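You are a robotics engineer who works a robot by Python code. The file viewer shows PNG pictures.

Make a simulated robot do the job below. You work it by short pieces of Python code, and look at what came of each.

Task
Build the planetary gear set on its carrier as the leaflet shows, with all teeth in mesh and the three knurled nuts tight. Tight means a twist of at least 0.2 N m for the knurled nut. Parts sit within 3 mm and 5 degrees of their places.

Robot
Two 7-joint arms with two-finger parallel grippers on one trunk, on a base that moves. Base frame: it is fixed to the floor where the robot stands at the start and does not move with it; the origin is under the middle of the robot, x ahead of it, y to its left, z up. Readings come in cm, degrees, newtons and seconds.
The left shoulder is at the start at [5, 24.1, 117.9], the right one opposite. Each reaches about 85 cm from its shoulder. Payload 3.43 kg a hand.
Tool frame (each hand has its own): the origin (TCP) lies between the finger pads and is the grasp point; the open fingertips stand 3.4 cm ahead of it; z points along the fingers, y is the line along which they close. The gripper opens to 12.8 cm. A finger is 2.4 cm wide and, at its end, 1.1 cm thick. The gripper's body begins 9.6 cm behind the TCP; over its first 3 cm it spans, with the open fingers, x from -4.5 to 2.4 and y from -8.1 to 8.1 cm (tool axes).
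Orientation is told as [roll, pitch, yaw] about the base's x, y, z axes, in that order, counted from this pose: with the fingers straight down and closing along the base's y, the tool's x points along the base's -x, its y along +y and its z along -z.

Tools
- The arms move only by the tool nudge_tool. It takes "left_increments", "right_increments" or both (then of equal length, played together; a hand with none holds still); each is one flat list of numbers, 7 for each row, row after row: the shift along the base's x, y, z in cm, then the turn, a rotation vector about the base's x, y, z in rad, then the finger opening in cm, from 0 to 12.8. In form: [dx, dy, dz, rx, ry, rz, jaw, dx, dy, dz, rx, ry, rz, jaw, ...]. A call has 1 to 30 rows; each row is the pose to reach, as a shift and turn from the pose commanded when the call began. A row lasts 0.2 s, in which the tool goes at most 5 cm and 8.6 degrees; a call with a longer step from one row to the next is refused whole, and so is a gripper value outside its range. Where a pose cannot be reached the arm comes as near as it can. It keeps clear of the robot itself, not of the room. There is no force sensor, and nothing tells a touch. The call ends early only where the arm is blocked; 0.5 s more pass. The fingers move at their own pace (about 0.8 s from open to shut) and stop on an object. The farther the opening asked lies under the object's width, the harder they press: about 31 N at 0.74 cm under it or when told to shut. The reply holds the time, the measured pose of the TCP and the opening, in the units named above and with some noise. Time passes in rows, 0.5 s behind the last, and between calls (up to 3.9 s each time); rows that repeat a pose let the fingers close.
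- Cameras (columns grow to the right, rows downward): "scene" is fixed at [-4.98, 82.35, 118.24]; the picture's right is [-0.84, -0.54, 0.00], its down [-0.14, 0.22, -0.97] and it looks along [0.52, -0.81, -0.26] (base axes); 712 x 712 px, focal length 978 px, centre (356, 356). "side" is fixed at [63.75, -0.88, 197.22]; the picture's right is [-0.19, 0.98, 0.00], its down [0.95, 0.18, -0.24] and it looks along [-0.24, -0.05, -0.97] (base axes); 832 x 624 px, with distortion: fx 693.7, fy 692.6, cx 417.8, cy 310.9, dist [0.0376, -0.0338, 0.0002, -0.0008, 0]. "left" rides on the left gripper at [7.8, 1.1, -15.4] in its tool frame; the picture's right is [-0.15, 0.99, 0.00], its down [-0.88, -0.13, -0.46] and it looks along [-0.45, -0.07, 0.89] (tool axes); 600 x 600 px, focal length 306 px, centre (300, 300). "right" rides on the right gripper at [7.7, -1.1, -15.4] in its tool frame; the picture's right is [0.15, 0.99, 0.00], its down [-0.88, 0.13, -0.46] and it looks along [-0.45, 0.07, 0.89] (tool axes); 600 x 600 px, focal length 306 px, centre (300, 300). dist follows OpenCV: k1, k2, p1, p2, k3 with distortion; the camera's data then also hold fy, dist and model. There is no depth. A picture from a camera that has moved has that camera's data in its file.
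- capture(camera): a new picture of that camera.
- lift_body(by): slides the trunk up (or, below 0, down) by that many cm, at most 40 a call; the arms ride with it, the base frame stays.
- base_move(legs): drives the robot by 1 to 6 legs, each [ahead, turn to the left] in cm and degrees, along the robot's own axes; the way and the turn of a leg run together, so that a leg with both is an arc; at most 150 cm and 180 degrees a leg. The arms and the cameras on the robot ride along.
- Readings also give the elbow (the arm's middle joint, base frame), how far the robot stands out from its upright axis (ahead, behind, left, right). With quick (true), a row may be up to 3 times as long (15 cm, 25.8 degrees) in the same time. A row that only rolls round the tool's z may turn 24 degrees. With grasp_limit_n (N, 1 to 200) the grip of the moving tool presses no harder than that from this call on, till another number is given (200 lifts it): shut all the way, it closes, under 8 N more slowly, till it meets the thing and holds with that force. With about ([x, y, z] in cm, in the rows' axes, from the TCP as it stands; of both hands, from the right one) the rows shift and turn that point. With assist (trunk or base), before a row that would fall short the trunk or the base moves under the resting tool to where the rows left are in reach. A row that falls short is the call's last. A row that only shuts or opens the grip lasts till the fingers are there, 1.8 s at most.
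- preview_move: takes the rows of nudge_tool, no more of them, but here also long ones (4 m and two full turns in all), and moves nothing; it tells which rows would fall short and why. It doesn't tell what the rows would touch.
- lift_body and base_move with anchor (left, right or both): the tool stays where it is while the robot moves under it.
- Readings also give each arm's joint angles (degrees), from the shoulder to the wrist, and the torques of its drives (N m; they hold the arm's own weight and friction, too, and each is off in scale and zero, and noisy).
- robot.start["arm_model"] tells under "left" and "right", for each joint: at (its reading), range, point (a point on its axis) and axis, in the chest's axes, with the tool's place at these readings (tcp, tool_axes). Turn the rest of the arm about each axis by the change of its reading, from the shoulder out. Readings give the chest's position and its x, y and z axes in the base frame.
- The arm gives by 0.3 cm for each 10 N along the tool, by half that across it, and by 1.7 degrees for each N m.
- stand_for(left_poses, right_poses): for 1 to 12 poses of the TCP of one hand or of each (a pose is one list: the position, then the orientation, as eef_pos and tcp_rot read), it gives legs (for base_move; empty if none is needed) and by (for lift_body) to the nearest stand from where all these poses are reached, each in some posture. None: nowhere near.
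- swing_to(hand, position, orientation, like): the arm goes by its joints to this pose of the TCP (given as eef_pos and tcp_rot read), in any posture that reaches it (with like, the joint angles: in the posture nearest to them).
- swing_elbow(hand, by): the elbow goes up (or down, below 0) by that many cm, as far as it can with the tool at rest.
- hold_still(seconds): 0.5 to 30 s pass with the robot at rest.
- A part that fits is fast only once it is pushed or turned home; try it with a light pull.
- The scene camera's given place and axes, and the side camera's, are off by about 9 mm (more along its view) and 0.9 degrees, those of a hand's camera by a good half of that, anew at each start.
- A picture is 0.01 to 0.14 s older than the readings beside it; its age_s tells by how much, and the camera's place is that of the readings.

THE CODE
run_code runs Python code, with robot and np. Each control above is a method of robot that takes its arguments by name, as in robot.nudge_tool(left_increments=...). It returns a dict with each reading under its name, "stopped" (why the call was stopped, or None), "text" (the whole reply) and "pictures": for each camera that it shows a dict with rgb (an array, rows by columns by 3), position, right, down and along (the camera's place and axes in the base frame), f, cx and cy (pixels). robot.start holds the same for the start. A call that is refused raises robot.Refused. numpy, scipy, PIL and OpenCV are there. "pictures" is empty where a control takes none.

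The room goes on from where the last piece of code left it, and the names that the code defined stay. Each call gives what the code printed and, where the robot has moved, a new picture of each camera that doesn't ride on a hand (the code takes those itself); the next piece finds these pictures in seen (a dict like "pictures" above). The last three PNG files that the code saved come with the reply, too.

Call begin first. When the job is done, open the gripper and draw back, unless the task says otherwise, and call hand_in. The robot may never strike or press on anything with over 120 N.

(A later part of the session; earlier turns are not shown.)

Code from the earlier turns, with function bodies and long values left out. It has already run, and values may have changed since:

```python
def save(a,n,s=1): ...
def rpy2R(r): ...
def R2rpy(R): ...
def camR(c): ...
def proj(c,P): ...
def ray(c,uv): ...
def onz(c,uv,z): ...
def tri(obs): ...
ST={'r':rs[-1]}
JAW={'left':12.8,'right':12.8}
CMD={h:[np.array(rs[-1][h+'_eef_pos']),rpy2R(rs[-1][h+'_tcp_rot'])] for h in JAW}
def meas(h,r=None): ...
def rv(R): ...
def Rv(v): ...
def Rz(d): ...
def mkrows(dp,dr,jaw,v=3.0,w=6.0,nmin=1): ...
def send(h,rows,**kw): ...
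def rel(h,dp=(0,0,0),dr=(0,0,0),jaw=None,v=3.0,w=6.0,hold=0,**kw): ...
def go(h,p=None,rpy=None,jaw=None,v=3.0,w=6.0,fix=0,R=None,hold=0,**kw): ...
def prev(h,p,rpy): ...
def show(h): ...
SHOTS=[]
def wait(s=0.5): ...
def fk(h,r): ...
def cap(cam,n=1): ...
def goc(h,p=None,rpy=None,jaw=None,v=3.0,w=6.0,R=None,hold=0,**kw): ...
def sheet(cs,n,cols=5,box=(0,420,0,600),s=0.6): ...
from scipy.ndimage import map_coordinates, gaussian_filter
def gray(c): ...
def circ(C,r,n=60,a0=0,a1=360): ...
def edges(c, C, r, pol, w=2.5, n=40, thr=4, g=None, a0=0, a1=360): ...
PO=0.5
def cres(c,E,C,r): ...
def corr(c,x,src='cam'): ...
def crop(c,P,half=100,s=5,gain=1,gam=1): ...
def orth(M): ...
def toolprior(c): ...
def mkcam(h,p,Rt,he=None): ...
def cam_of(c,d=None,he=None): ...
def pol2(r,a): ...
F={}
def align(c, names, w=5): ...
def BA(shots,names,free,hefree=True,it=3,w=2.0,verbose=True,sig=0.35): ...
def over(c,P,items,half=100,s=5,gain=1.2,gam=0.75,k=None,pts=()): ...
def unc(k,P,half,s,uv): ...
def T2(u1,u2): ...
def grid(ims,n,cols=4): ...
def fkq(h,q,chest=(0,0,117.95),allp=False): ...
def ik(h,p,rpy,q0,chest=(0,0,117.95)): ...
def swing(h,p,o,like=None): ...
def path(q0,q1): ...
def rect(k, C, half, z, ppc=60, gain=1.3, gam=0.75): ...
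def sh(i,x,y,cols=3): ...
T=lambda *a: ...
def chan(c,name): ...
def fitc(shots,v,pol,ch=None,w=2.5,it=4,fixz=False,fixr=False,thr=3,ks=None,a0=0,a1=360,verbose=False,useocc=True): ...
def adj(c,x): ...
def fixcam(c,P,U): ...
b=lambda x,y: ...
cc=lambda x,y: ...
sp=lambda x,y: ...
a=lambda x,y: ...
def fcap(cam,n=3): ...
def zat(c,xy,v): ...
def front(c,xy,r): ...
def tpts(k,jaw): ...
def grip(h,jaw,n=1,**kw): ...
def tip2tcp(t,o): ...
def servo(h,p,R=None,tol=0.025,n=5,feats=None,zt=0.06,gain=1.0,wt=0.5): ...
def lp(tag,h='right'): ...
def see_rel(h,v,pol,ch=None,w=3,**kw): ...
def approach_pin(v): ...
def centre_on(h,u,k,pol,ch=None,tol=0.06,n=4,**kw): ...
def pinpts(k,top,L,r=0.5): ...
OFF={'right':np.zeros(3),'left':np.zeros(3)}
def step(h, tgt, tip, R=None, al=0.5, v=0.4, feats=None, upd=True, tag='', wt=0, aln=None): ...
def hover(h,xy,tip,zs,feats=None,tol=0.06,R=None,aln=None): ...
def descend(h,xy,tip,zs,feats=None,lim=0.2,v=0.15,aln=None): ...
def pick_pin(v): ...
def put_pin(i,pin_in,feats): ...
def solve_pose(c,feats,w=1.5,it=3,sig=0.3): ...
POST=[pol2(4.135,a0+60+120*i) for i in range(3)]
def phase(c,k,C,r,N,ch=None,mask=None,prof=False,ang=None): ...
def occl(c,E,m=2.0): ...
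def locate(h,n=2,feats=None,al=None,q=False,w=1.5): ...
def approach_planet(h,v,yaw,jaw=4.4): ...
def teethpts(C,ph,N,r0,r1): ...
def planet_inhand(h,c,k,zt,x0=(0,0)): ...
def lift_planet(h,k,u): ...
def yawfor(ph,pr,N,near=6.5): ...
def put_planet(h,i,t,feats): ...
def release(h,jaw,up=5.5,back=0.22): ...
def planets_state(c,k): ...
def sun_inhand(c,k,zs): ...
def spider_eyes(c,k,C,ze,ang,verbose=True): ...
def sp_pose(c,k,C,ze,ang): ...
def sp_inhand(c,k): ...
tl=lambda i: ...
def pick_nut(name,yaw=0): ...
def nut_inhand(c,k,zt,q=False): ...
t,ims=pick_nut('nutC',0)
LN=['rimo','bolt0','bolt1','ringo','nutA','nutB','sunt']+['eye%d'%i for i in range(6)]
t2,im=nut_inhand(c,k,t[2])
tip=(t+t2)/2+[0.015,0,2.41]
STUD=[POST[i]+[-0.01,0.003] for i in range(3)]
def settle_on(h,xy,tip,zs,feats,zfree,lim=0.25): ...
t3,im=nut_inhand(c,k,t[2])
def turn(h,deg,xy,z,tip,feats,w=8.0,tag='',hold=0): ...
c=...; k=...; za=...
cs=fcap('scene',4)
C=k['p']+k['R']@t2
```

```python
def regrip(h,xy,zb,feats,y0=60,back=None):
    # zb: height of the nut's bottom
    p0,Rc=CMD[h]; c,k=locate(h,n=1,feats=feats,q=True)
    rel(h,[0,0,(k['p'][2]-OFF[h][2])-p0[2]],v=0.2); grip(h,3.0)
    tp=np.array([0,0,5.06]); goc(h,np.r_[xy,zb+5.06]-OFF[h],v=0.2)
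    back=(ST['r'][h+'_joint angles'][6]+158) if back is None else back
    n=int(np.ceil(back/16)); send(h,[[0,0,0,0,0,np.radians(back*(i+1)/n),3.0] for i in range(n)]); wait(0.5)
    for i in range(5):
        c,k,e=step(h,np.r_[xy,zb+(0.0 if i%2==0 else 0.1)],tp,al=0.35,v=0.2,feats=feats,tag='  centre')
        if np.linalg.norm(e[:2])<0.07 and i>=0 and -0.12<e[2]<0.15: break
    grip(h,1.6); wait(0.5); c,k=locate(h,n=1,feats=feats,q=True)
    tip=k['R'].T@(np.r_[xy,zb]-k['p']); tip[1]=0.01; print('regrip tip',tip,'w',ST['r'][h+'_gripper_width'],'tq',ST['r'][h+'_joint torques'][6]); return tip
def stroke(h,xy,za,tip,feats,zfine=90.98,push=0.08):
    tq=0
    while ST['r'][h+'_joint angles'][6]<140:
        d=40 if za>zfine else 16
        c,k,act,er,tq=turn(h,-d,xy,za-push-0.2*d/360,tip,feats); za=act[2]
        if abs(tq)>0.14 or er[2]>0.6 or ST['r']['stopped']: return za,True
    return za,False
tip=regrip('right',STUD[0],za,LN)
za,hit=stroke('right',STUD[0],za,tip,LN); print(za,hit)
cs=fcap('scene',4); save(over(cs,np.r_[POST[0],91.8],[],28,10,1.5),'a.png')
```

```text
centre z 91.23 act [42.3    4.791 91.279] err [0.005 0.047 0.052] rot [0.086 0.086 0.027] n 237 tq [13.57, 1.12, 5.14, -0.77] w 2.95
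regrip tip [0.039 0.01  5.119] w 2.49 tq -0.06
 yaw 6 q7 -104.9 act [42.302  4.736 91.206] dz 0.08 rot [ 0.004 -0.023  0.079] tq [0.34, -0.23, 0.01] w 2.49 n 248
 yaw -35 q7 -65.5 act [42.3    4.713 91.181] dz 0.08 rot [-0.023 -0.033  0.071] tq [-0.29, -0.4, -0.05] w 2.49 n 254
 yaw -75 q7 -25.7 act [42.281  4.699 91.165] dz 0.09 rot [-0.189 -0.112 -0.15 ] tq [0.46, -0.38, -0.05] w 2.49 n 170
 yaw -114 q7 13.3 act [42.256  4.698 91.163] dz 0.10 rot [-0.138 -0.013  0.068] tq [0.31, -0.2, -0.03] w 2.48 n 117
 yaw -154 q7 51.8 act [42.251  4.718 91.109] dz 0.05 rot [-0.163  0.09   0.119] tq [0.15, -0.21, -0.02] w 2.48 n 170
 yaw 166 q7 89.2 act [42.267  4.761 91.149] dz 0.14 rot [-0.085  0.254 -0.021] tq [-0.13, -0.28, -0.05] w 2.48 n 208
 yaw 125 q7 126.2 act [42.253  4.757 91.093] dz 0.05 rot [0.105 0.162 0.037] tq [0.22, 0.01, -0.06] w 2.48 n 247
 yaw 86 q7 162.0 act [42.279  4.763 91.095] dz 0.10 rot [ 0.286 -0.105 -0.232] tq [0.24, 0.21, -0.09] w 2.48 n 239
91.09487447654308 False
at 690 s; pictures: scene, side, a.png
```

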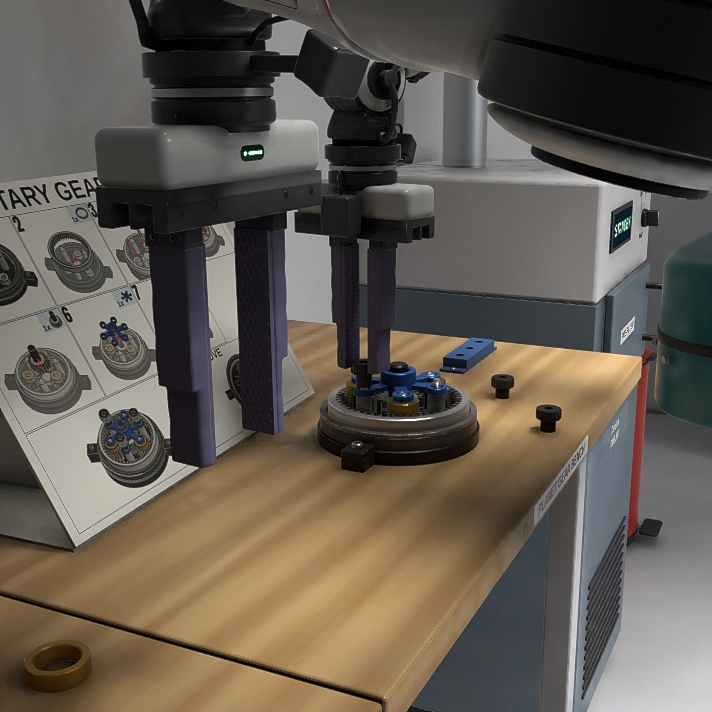

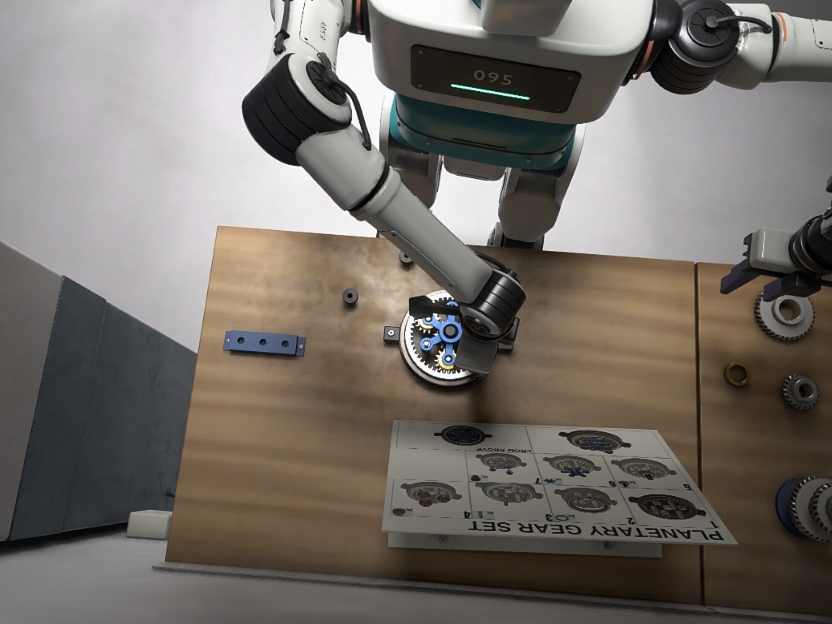

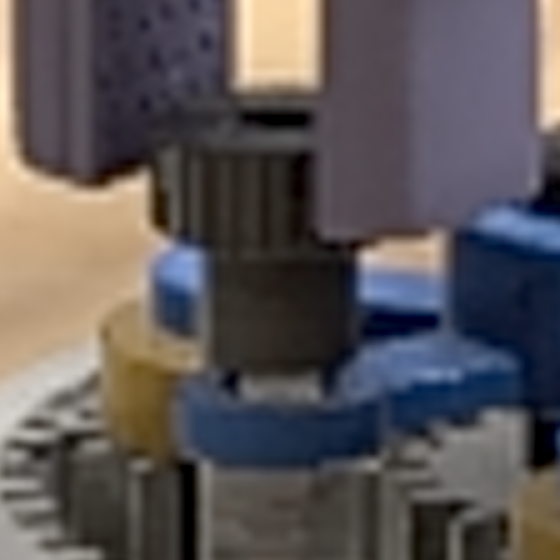

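```python
for j in range(3):
    tip=regrip('right',STUD[0],za,LN); show('right')
    za,hit=stroke('right',STUD[0],za,tip,LN,zfine=90.96); print(za,hit)
    if hit or za<90.84: break
cs=fcap('scene',4); save(over(cs,np.r_[POST[0],91.8],[],28,10,1.5),'a.png')
```

```text
centre z 91.09 act [42.253  4.782 91.192] err [-0.042  0.037  0.097] rot [ 0.001  0.232 -0.288] n 243 tq [13.92, 0.93, 5.04, -0.84] w 2.98
regrip tip [0.003 0.01  5.166] w 2.46 tq -0.05
right [42.25, 4.81, 96.24] [0.1, 0.2, 45.6] w 2.46 q [99.2, 3.7, -100.9, 86.3, -79.9, 80.6, -144.7] elb [35.7, -24.03, 124.59] chest [0.12, 0.04, 119.93]
 yaw 5 q7 -104.5 act [42.308  4.732 91.073] dz 0.08 rot [-0.054  0.092 -0.137] tq [0.58, -0.38, -0.04] w 2.46 n 249
 yaw -35 q7 -65.0 act [42.306  4.71  91.051] dz 0.08 rot [-0.001  0.017  0.081] tq [0.3, -0.14, -0.08] w 2.46 n 252
 yaw -75 q7 -25.6 act [42.283  4.699 91.047] dz 0.10 rot [ 0.024  0.033 -0.1  ] tq [0.26, -0.23, -0.03] w 2.46 n 173
 yaw -115 q7 13.4 act [42.251  4.688 91.05 ] dz 0.10 rot [-0.236  0.231 -0.063] tq [0.01, -0.52, -0.01] w 2.46 n 118
 yaw -155 q7 51.8 act [42.248  4.721 91.005] dz 0.06 rot [-0.098  0.286  0.07 ] tq [-0.04, -0.09, -0.04] w 2.46 n 171
 yaw 165 q7 90.0 act [42.265  4.764 91.009] dz 0.11 rot [0.11  0.328 0.03 ] tq [-0.39, -0.41, -0.09] w 2.46 n 209
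 yaw 125 q7 127.2 act [42.268  4.763 90.978] dz 0.07 rot [0.073 0.126 0.074] tq [-0.43, -0.44, -0.03] w 2.46 n 243
 yaw 85 q7 162.5 act [42.28   4.765 90.973] dz 0.10 rot [ 0.235 -0.008  0.09 ] tq [0.1, -0.14, -0.04] w 2.46 n 238
90.97341957130143 False
  centre z 90.97 act [42.278  4.695 90.94 ] err [-0.017 -0.05  -0.033] rot [-0.062 -0.123 -0.107] n 241 tq [13.52, 1.43, 5.01, -0.67] w 2.95
regrip tip [-0.043  0.01   5.027] w 2.51 tq -0.09
right [42.36, 4.72, 95.98] [-0.2, -0.1, 45.8] w 2.51 q [98.1, 3.9, -100.8, 86.7, -81.3, 80.4, -144.5] elb [35.57, -24.33, 124.2] chest [-0.01, 0.06, 120.3]
 yaw 6 q7 -104.6 act [42.306  4.726 90.956] dz 0.08 rot [-0.084 -0.097 -0.155] tq [0.29, -0.23, 0.0] w 2.51 n 246
 yaw -10 q7 -88.8 act [42.307  4.714 90.939] dz 0.07 rot [-0.118 -0.073 -0.191] tq [0.43, -0.19, -0.04] w 2.51 n 258
 yaw -26 q7 -72.9 act [42.303  4.712 90.938] dz 0.09 rot [-0.099 -0.028 -0.177] tq [0.34, -0.31, -0.05] w 2.51 n 255
 yaw -42 q7 -57.0 act [42.3    4.705 90.932] dz 0.08 rot [-0.234 -0.135 -0.175] tq [0.34, -0.34, -0.03] w 2.51 n 239
 yaw -58 q7 -41.6 act [42.288  4.7   90.932] dz 0.09 rot [-0.252 -0.128 -0.051] tq [0.45, -0.31, -0.05] w 2.51 n 214
 yaw -74 q7 -26.0 act [42.281  4.698 90.937] dz 0.09 rot [-0.337 -0.066  0.054] tq [0.58, -0.19, -0.01] w 2.51 n 169
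 yaw -90 q7 -10.2 act [42.265  4.696 90.924] dz 0.08 rot [-0.242  0.052 -0.126] tq [0.44, -0.27, -0.01] w 2.51 n 159
 yaw -106 q7 5.6 act [42.254  4.698 90.914] dz 0.08 rot [-0.214  0.112 -0.196] tq [0.83, 0.02, -0.03] w 2.51 n 123
 yaw -122 q7 20.9 act [42.251  4.694 90.917] dz 0.09 rot [-0.141  0.103 -0.256] tq [0.8, 0.0, -0.03] w 2.51 n 105
 yaw -138 q7 36.4 act [42.248  4.708 90.898] dz 0.07 rot [-0.12   0.145 -0.146] tq [0.59, -0.25, -0.03] w 2.51 n 108
 yaw -154 q7 51.9 act [42.248  4.72  90.875] dz 0.07 rot [-0.092  0.236 -0.141] tq [0.39, -0.09, -0.03] w 2.51 n 169
 yaw -170 q7 67.3 act [42.254  4.739 90.876] dz 0.09 rot [-0.026  0.18  -0.12 ] tq [0.16, -0.14, -0.05] w 2.51 n 183
 yaw 174 q7 82.7 act [42.267  4.753 90.883] dz 0.10 rot [ 0.005  0.195 -0.167] tq [0.46, -0.32, 0.01] w 2.51 n 212
 yaw 158 q7 97.2 act [42.273  4.759 90.891] dz 0.10 rot [0.065 0.161 0.065] tq [0.4, -0.39, -0.03] w 2.51 n 212
 yaw 142 q7 112.2 act [42.266  4.759 90.882] dz 0.08 rot [0.077 0.051 0.052] tq [0.16, -0.66, -0.05] w 2.51 n 225
 yaw 126 q7 127.0 act [42.265  4.755 90.85 ] dz 0.06 rot [0.089 0.022 0.109] tq [0.13, -0.12, -0.04] w 2.49 n 240
 yaw 110 q7 141.7 act [42.281  4.75  90.851] dz 0.09 rot [ 0.109 -0.031  0.036] tq [0.1, -0.28, -0.02] w 2.49 n 246
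90.85055229396939 False
  centre z 90.85 act [42.231  4.811 90.848] err [-0.063  0.067 -0.003] rot [-0.365  0.035 -0.064] n 238 tq [13.57, 0.77, 4.91, -0.87] w 3.0
  centre z 90.95 act [42.287  4.73  90.853] err [-0.008 -0.014 -0.097] rot [-0.33   0.061 -0.073] n 234 tq [13.5, 1.93, 5.16, -0.79] w 3.0
regrip tip [-0.022  0.01   5.058] w 2.49 tq -0.05
right [42.33, 4.8, 95.9] [-0.3, 0.3, 49.5] w 2.49 q [98.7, 3.6, -100.6, 86.2, -80.5, 81.0, -148.5] elb [36.03, -24.19, 124.1] chest [-0.06, -0.04, 119.74]
 yaw 34 q7 -133.0 act [42.301  4.742 90.833] dz 0.07 rot [-0.257  0.172  0.202] tq [0.09, -0.1, -0.05] w 2.49 n 251
 yaw 18 q7 -116.5 act [42.313  4.742 90.829] dz 0.08 rot [-0.062 -0.219  0.04 ] tq [-0.09, -0.05, -0.07] w 2.49 n 253
 yaw 2 q7 -100.2 act [42.327  4.723 90.818] dz 0.08 rot [-0.1   -0.317 -0.097] tq [0.34, 0.25, -0.03] w 2.49 n 239
 yaw -14 q7 -84.3 act [42.323  4.712 90.809] dz 0.08 rot [-0.022 -0.202 -0.279] tq [0.51, -0.11, -0.06] w 2.49 n 255
 yaw -30 q7 -68.3 act [42.321  4.7   90.794] dz 0.07 rot [-0.154 -0.284 -0.203] tq [1.02, -0.03, -0.06] w 2.49 n 249
 yaw -46 q7 -52.7 act [42.305  4.697 90.795] dz 0.09 rot [-0.236 -0.265 -0.078] tq [0.56, -0.41, 0.01] w 2.49 n 226
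 yaw -62 q7 -37.3 act [42.293  4.693 90.794] dz 0.09 rot [-0.217 -0.108  0.04 ] tq [0.59, -0.46, 0.0] w 2.49 n 199
 yaw -78 q7 -21.3 act [42.284  4.692 90.791] dz 0.09 rot [-0.204 -0.014 -0.201] tq [0.57, -0.4, -0.01] w 2.49 n 157
 yaw -94 q7 -5.6 act [42.269  4.689 90.788] dz 0.09 rot [-0.203  0.023 -0.12 ] tq [0.96, -0.16, -0.04] w 2.49 n 157
 yaw -110 q7 9.9 act [42.255  4.688 90.785] dz 0.09 rot [-0.167  0.074 -0.083] tq [0.41, -0.19, -0.03] w 2.49 n 116
 yaw -126 q7 25.0 act [42.249  4.694 90.781] dz 0.09 rot [-0.16   0.161  0.171] tq [0.3, -0.1, -0.03] w 2.49 n 111
 yaw -142 q7 40.4 act [42.243  4.707 90.759] dz 0.07 rot [-0.16   0.18   0.262] tq [-0.34, -0.44, 0.05] w 2.49 n 120
 yaw -158 q7 56.0 act [42.252  4.727 90.77 ] dz 0.10 rot [-0.029  0.137  0.408] tq [-0.02, -0.23, 0.06] w 2.49 n 170
 yaw -174 q7 71.2 act [42.254  4.745 90.762] dz 0.08 rot [-0.081  0.302  0.34 ] tq [-0.33, -0.32, 0.08] w 2.49 n 189
 yaw 170 q7 86.9 act [42.347  4.748 90.779] dz 0.11 rot [-0.03   0.062  0.259] tq [0.16, -0.06, 0.03] w 2.45 n 204
 yaw 154 q7 101.3 act [42.321  4.744 90.78 ] dz 0.09 rot [-0.003  0.092  0.556] tq [0.19, -0.29, 0.12] w 2.45 n 212
 yaw 138 q7 116.0 act [42.315  4.72  90.772] dz 0.08 rot [-0.044  0.134  0.73 ] tq [0.08, -0.45, 0.17] w 2.45 n 227
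90.77242849091637 True
at 750 s; pictures: scene, side, a.png
```

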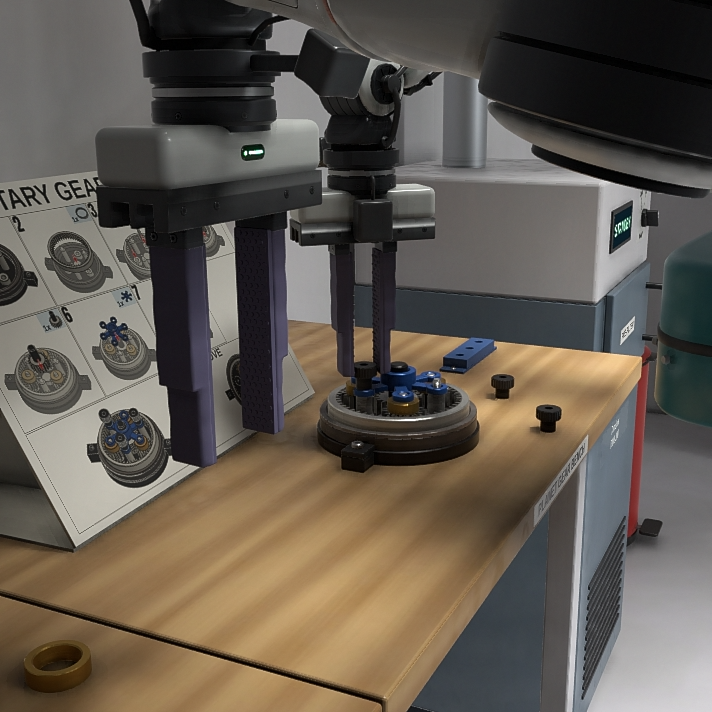

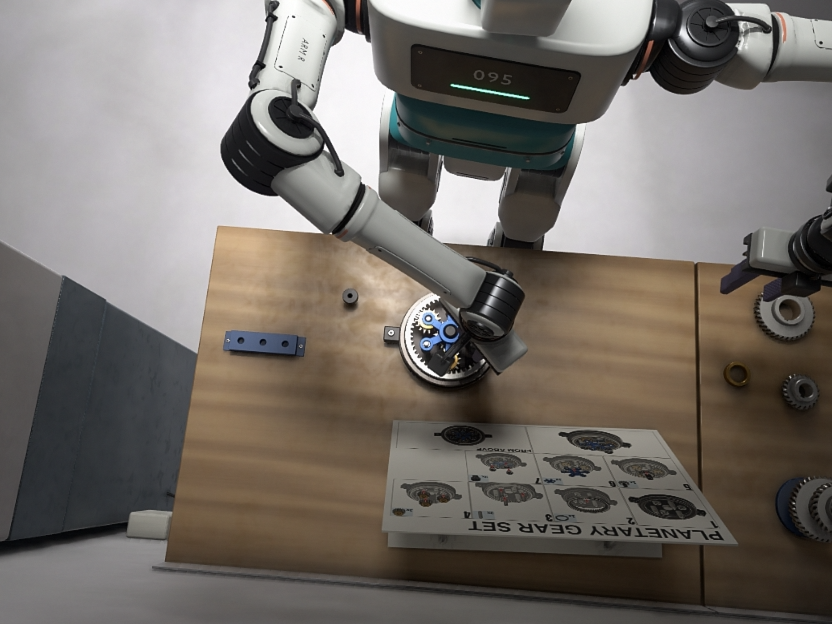

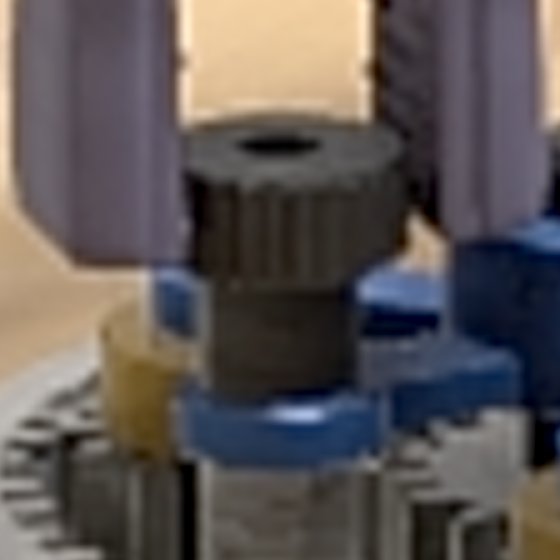

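```python
def tq7(h,n=4):
    return np.mean([wait(0.5)[h+'_joint torques'][6] for i in range(n)])
def knurl(cs,xy,z,r=1.25):
    d=np.degrees(np.arctan2(*(cs['position'][:2]-xy)[::-1])); a=np.radians(d+np.arange(-50,50.1,0.5)); I=0
    for zz in z:
        u=proj(cs,np.c_[xy[0]+r*np.cos(a),xy[1]+r*np.sin(a),0*a+zz]); I=I+map_coordinates(np.asarray(cs['rgb'],float).mean(2),[u[:,1]-PO,u[:,0]-PO],order=3)
    return I/len(z)
ims=[]
print('now',tq7('right'))
for i in range(11):
    c,k,act,er,tq=turn('right',-4,STUD[0],90.74,tip,LN); m=tq7('right',3); print('   mean tq %.3f'%m)
    cs=fcap('scene',5); ims.append(np.vstack([crop(cs,np.r_[POST[0],92.6],16,10,3,0.8)[0],crop(k,k['p']+k['R']@[0,0,3],32,5,2.5,0.8)[0]]))
    if m>0.38: break
grid(ims,'a.png',6)
```

```text
now 0.015000000000000003
 yaw 134 q7 119.7 act [42.319  4.715 90.775] dz 0.03 rot [-0.06   0.157  0.75 ] tq [0.23, -0.12, 0.16] w 2.45 n 224
   mean tq 0.017
 yaw 130 q7 123.3 act [42.321  4.71  90.775] dz 0.04 rot [-0.019  0.196  0.862] tq [-0.02, -0.24, 0.2] w 2.45 n 229
   mean tq 0.050
 yaw 126 q7 127.3 act [42.311  4.702 90.768] dz 0.03 rot [-0.026  0.215  0.54 ] tq [0.11, -0.03, 0.09] w 2.45 n 239
   mean tq 0.007
 yaw 122 q7 130.7 act [42.315  4.697 90.772] dz 0.03 rot [0.017 0.235 0.831] tq [0.24, -0.1, 0.22] w 2.46 n 246
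   mean tq 0.040
 yaw 118 q7 134.4 act [42.279  4.723 90.77 ] dz 0.03 rot [0.055 0.201 1.056] tq [0.34, -0.2, 0.18] w 2.48 n 251
   mean tq 0.057
 yaw 114 q7 138.5 act [42.264  4.761 90.762] dz 0.02 rot [0.049 0.149 0.641] tq [-0.12, -0.33, 0.1] w 2.49 n 254
   mean tq 0.053
 yaw 110 q7 141.7 act [42.255  4.779 90.791] dz 0.05 rot [-0.056  0.354  0.769] tq [-0.08, -0.32, 0.12] w 2.52 n 249
   mean tq 0.043
 yaw 106 q7 145.7 act [42.277  4.73  90.791] dz 0.05 rot [0.183 0.158 0.551] tq [-0.28, -0.51, 0.05] w 2.49 n 250
   mean tq 0.040
 yaw 102 q7 149.7 act [42.273  4.764 90.812] dz 0.07 rot [0.27  0.156 0.211] tq [-0.29, -0.47, 0.03] w 2.47 n 252
   mean tq -0.010
 yaw 98 q7 153.3 act [42.264  4.801 90.821] dz 0.08 rot [-0.173  0.169  0.206] tq [-0.39, -0.46, -0.07] w 2.49 n 248
   mean tq -0.013
 yaw 94 q7 156.4 act [42.264  4.832 90.831] dz 0.09 rot [0.025 0.266 0.734] tq [0.1, -0.16, 0.05] w 2.49 n 239
   mean tq 0.020
at 775 s; pictures: scene, side, a.png
```

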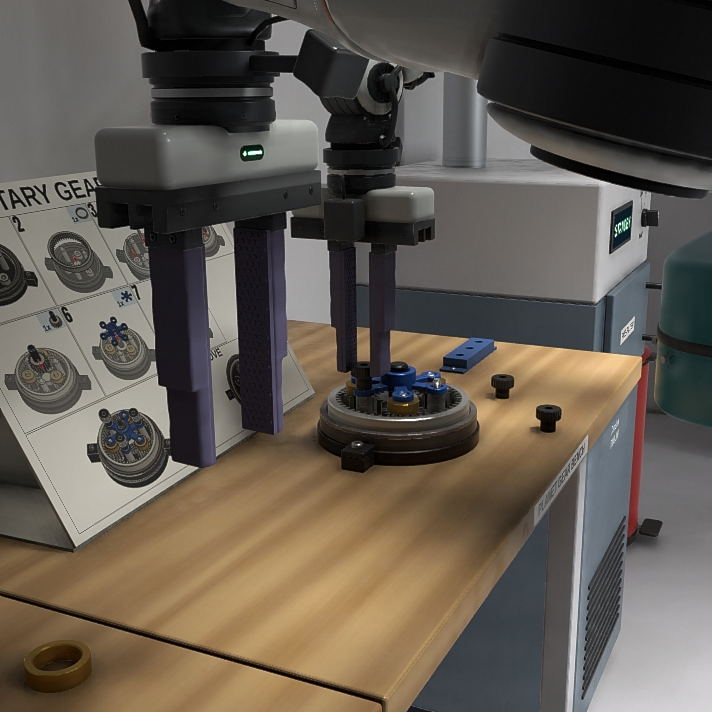

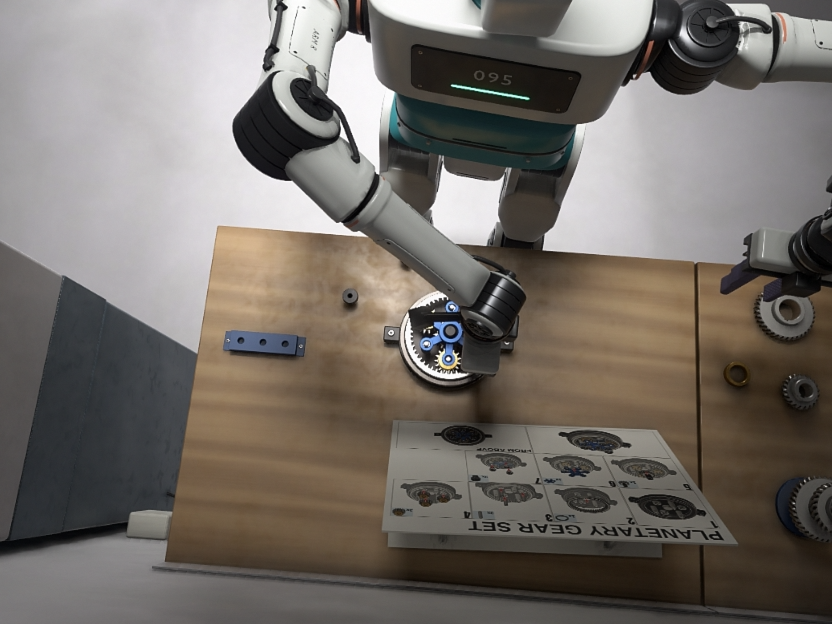

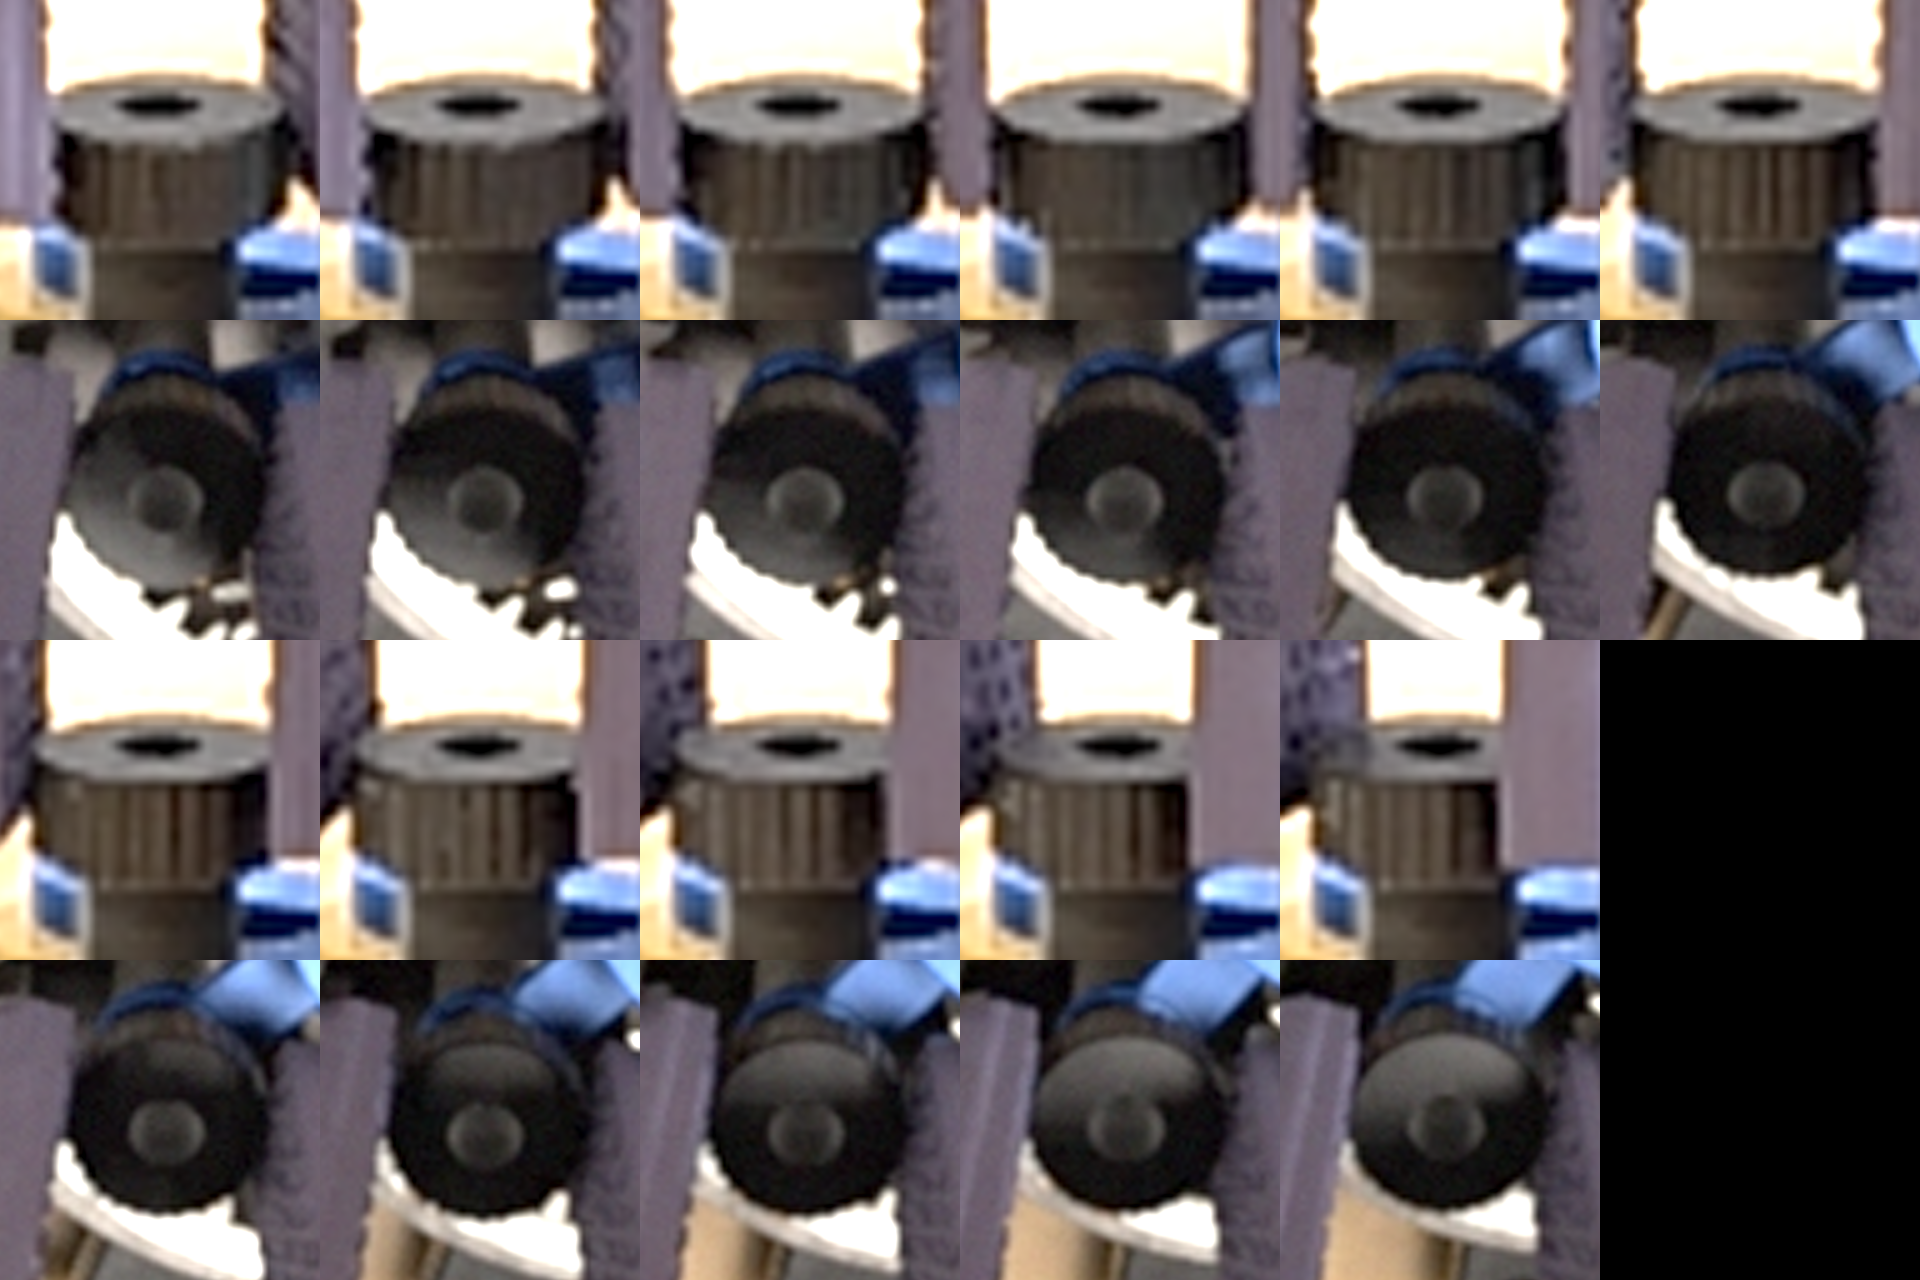

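```python
def kn_spec(c,k,xy,z,r=(1.2,1.24,1.28),half=60,cen=0):
    y=R2rpy(k['R'])[2]+cen; a=np.radians(y+np.arange(-half,half+.1,0.5)); I=0
    for rr in r:
        u=proj(k,np.c_[xy[0]+rr*np.cos(a),xy[1]+rr*np.sin(a),0*a+z]); I=I+map_coordinates(np.asarray(c['rgb'],float).mean(2),[u[:,1]-PO,u[:,0]-PO],order=3)
    from scipy.ndimage import gaussian_filter1d
    I=I/len(r); m=gaussian_filter1d(I,14); J=(I-m)/(m+15)*np.hanning(len(a))
    return lambda N:(J*np.exp(1j*N*a)).sum()/len(a)*4
za=90.77
tip=regrip('right',STUD[0],za,LN,back=250); show('right')
c,k=locate('right',n=6,feats=LN,q=True); C=k['p']+k['R']@(tip-[0,0,2.41])
sp=kn_spec(c,k,STUD[0],C[2]-0.1); print([(N,round(abs(sp(N)),3)) for N in range(20,50,2)])
sp2=kn_spec(c,k,STUD[0],C[2]-0.55,r=(1.24,),half=45,cen=180); print([(N,round(abs(sp2(N)),3)) for N in range(20,50,2)])
save(over(c,C,[np.r_[C-[0,0,0.1],1.24]],35,10,2.0),'a.png')
```

```text
centre z 90.77 act [42.277  4.653 90.834] err [-0.018 -0.091  0.064] rot [0.014 0.075 0.156] n 254 tq [13.85, 0.52, 5.22, -1.19] w 2.94
  centre z 90.87 act [42.28   4.774 90.911] err [-0.015  0.029  0.041] rot [0.008 0.07  0.202] n 254 tq [12.68, 1.76, 4.73, -0.54] w 2.94
regrip tip [-0.007  0.01   5.195] w 2.53 tq -0.1
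right [42.19, 4.75, 96.0] [-0.1, 0.2, -16.2] w 2.53 q [100.5, 3.3, -103.0, 86.3, -78.4, 78.6, -83.1] elb [35.48, -24.3, 124.73] chest [-0.01, -0.05, 119.96]
[(20, np.float64(0.082)), (22, np.float64(0.068)), (24, np.float64(0.027)), (26, np.float64(0.026)), (28, np.float64(0.046)), (30, np.float64(0.046)), (32, np.float64(0.041)), (34, np.float64(0.027)), (36, np.float64(0.01)), (38, np.float64(0.012)), (40, np.float64(0.018)), (42, np.float64(0.018)), (44, np.float64(0.009)), (46, np.float64(0.001)), (48, np.float64(0.005))]
[(20, np.float64(0.021)), (22, np.float64(0.034)), (24, np.float64(0.039)), (26, np.float64(0.031)), (28, np.float64(0.021)), (30, np.float64(0.02)), (32, np.float64(0.016)), (34, np.float64(0.005)), (36, np.float64(0.005)), (38, np.float64(0.009)), (40, np.float64(0.008)), (42, np.float64(0.005)), (44, np.float64(0.003)), (46, np.float64(0.002)), (48, np.float64(0.004))]
at 783 s; pictures: scene, side, a.png
```

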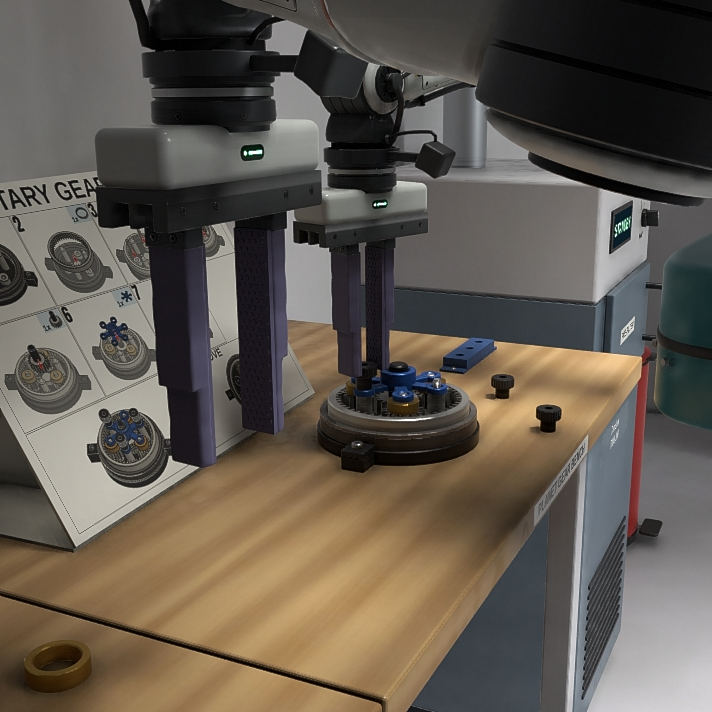

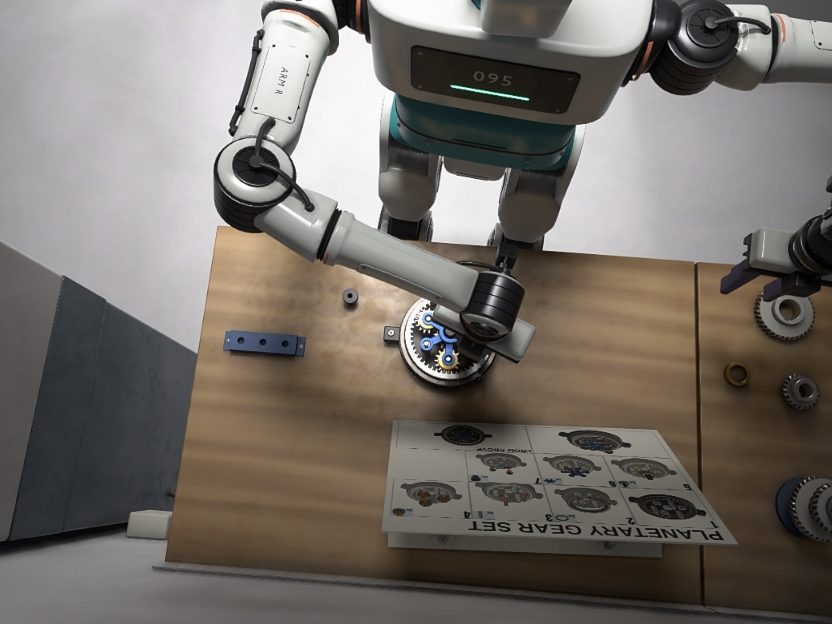

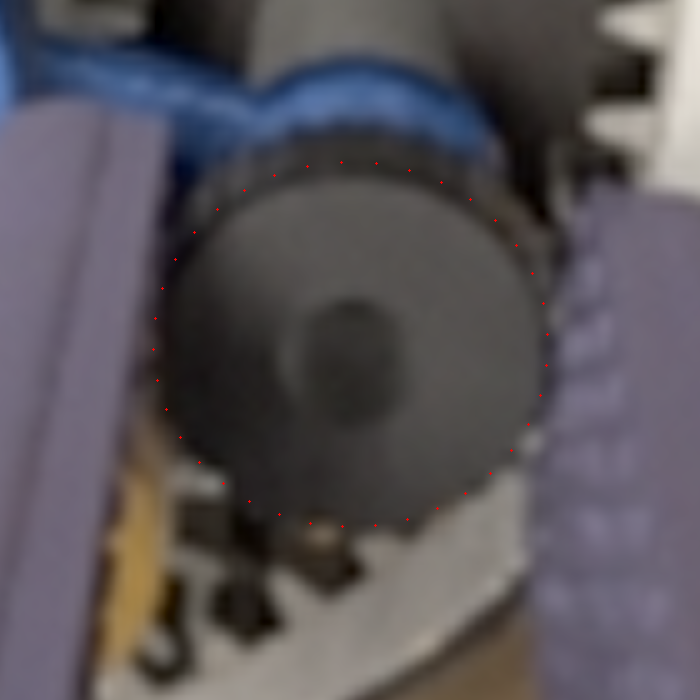

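```python
ims=[]
for i in range(4):
    c,k,act,er,tq=turn('right',-24 if i else -16,STUD[0],90.72,tip,LN)
    cs=fcap('scene',6); ims.append(crop(cs,np.r_[POST[0],92.6],16,12,3,0.8)[0])
    if tq>0.55: break
grid(ims,'a.png',4)
```

```text
yaw -32 q7 -67.5 act [42.237  4.734 90.768] dz 0.05 rot [-0.214  0.076  0.555] tq [0.25, -0.27, 0.19] w 2.47 n 250
 yaw -56 q7 -43.1 act [42.24   4.781 90.751] dz 0.03 rot [-0.152 -0.199  0.115] tq [0.1, 0.02, 0.08] w 2.46 n 220
 yaw -80 q7 -19.6 act [42.26   4.804 90.75 ] dz 0.03 rot [-0.147 -0.106  0.249] tq [0.17, -0.03, 0.05] w 2.5 n 157
 yaw -104 q7 3.4 act [42.28   4.802 90.758] dz 0.04 rot [-0.215  0.191  0.312] tq [-0.28, -0.08, 0.07] w 2.51 n 128
at 787 s; pictures: scene, side, a.png
```

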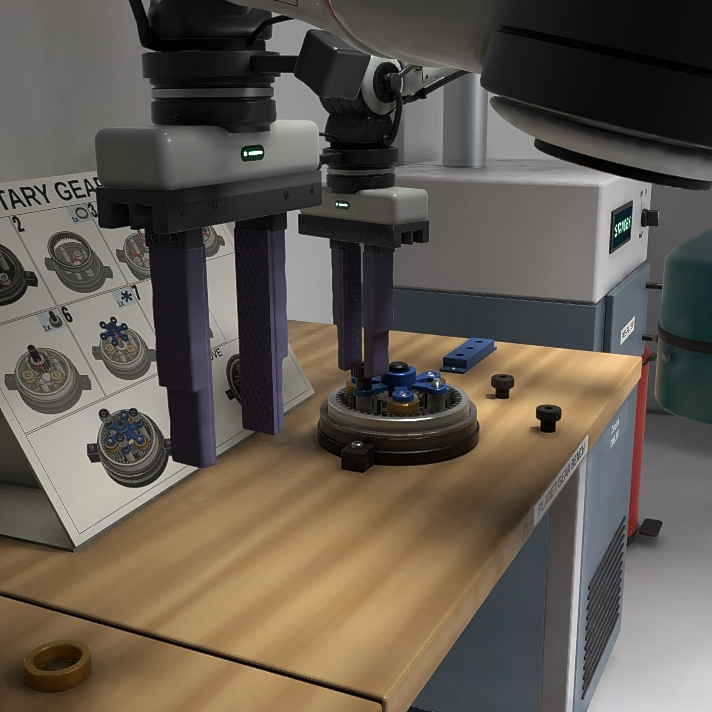

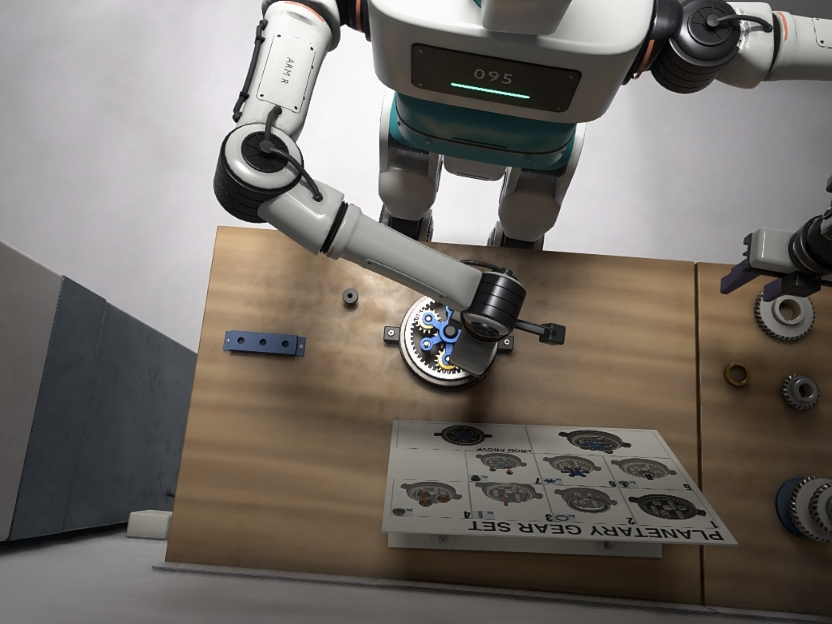

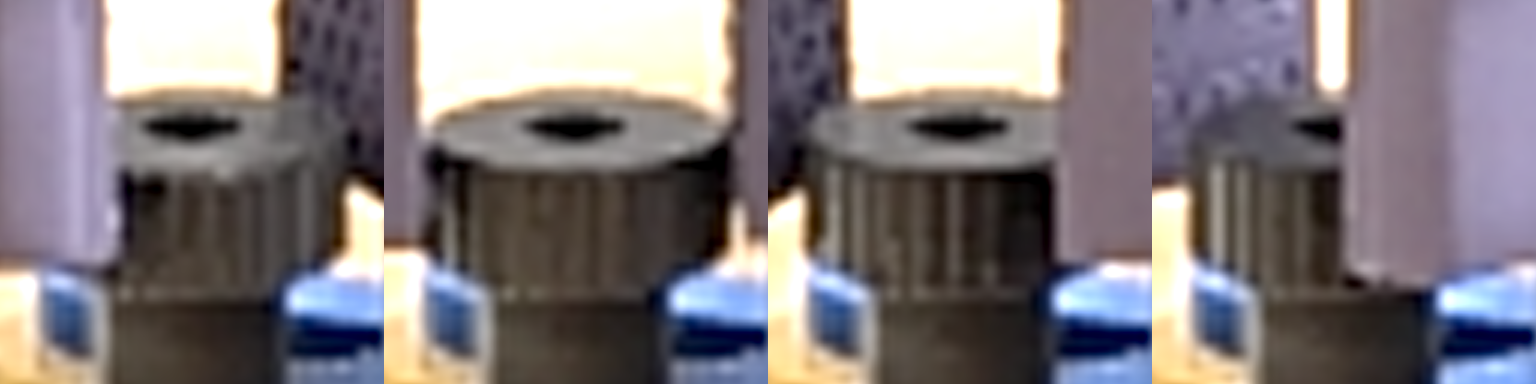

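```python
grip('right',3.0)
# knurl count from earlier close views of a loose nut
def kn_sig(c,k,xy,z,cen,half,rs):
    a=np.radians(cen+np.arange(-half,half+.1,0.5)); I=0
    for rr in rs:
        u=proj(k,np.c_[xy[0]+rr*np.cos(a),xy[1]+rr*np.sin(a),0*a+z]); I=I+map_coordinates(np.asarray(c['rgb'],float).mean(2),[u[:,1]-PO,u[:,0]-PO],order=3)
    from scipy.ndimage import gaussian_filter1d
    I=I/len(rs); m=gaussian_filter1d(I,10); J=(I-m)/(m+15)*np.hanning(len(a))
    return lambda N:(J*np.exp(1j*N*a)).sum()/len(a)*4
for i,n in ((17,'nutA'),(14,'nutB'),(6,'nutB')):
    c=SHOTS[i]; k=cam_of(c); v=fitc([c],F[n][0],1,fixz=True,fixr=True); d=np.degrees(np.arctan2(*(v[:2]-k['position'][:2])[::-1]))
    s=kn_sig(c,k,v[:2],v[2]-0.1,d,80,(1.2,1.24,1.28)); A=[abs(s(N)) for N in range(20,50)]; print(20+np.argmax(A),np.round(A,3))
rel('right',[0,0,2.0],v=0.6)
def kview(xy,yaws,ztop=93.2,N=32,zt=97.6):
    out=[];ims=[]
    for y in yaws:
        dy=y-YAW['right']; YAW['right']=y
        goc('right',np.r_[xy,zt],jaw=5.0)
        if abs(dy)>0.5: n=int(np.ceil(abs(dy)/16)); send('right',[[0,0,0,0,0,np.radians(dy*(i+1)/n),5.0] for i in range(n)])
        wait(0.5); c,k=locate('right',n=5,feats=LN,q=True); out.append((c,k))
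    return out
YAW={'right':-104.0}; print(R2rpy(CMD['right'][1]))
KV=kview(STUD[0],[-104,-30,50])
grid([over(c,np.r_[STUD[0],93.2],[np.r_[STUD[0],93.15,1.24]],32,10,2.0) for c,k in KV],'a.png',3)
for c,k in KV:
    y=R2rpy(k['R'])[2]
    for cen,z,rs in ((0,93.15,(1.2,1.24,1.28)),(180,92.3,(1.2,1.24,1.28)),(180,92.75,(1.24,))):
        s=kn_sig(c,k,STUD[0],z,y+cen,60,rs); A=[abs(s(N)) for N in range(24,44)]; print(round(y),cen,z,24+np.argmax(A),round(max(A),3))
```

```text
28 [0.001 0.001 0.003 0.004 0.01  0.024 0.041 0.056 0.059 0.048 0.029 0.012 0.005 0.004 0.003 0.003 0.002 0.    0.001 0.003 0.003 0.003 0.003 0.001 0.002 0.003
 0.004 0.003 0.002 0.001]
28 [0.002 0.001 0.002 0.008 0.01  0.007 0.007 0.017 0.022 0.018 0.008 0.004 0.009 0.009 0.007 0.005 0.002 0.001 0.001 0.001 0.001 0.002 0.003 0.003 0.003 0.003
 0.002 0.001 0.001 0.001]
28 [0.001 0.    0.002 0.005 0.007 0.019 0.042 0.064 0.073 0.063 0.04  0.017 0.009 0.01  0.008 0.006 0.003 0.001 0.002 0.004 0.005 0.006 0.005 0.004 0.002 0.001
 0.001 0.002 0.003 0.003]
[   0.     0.  -104.4]
-104 0 93.15 26 0.009
-104 180 92.3 28 0.027
-104 180 92.75 24 0.046
-30 0 93.15 30 0.061
-30 180 92.3 28 0.041
-30 180 92.75 30 0.028
50 0 93.15 27 0.04
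50 180 92.3 28 0.062
50 180 92.75 27 0.058
at 794 s; pictures: scene, side, a.png
```

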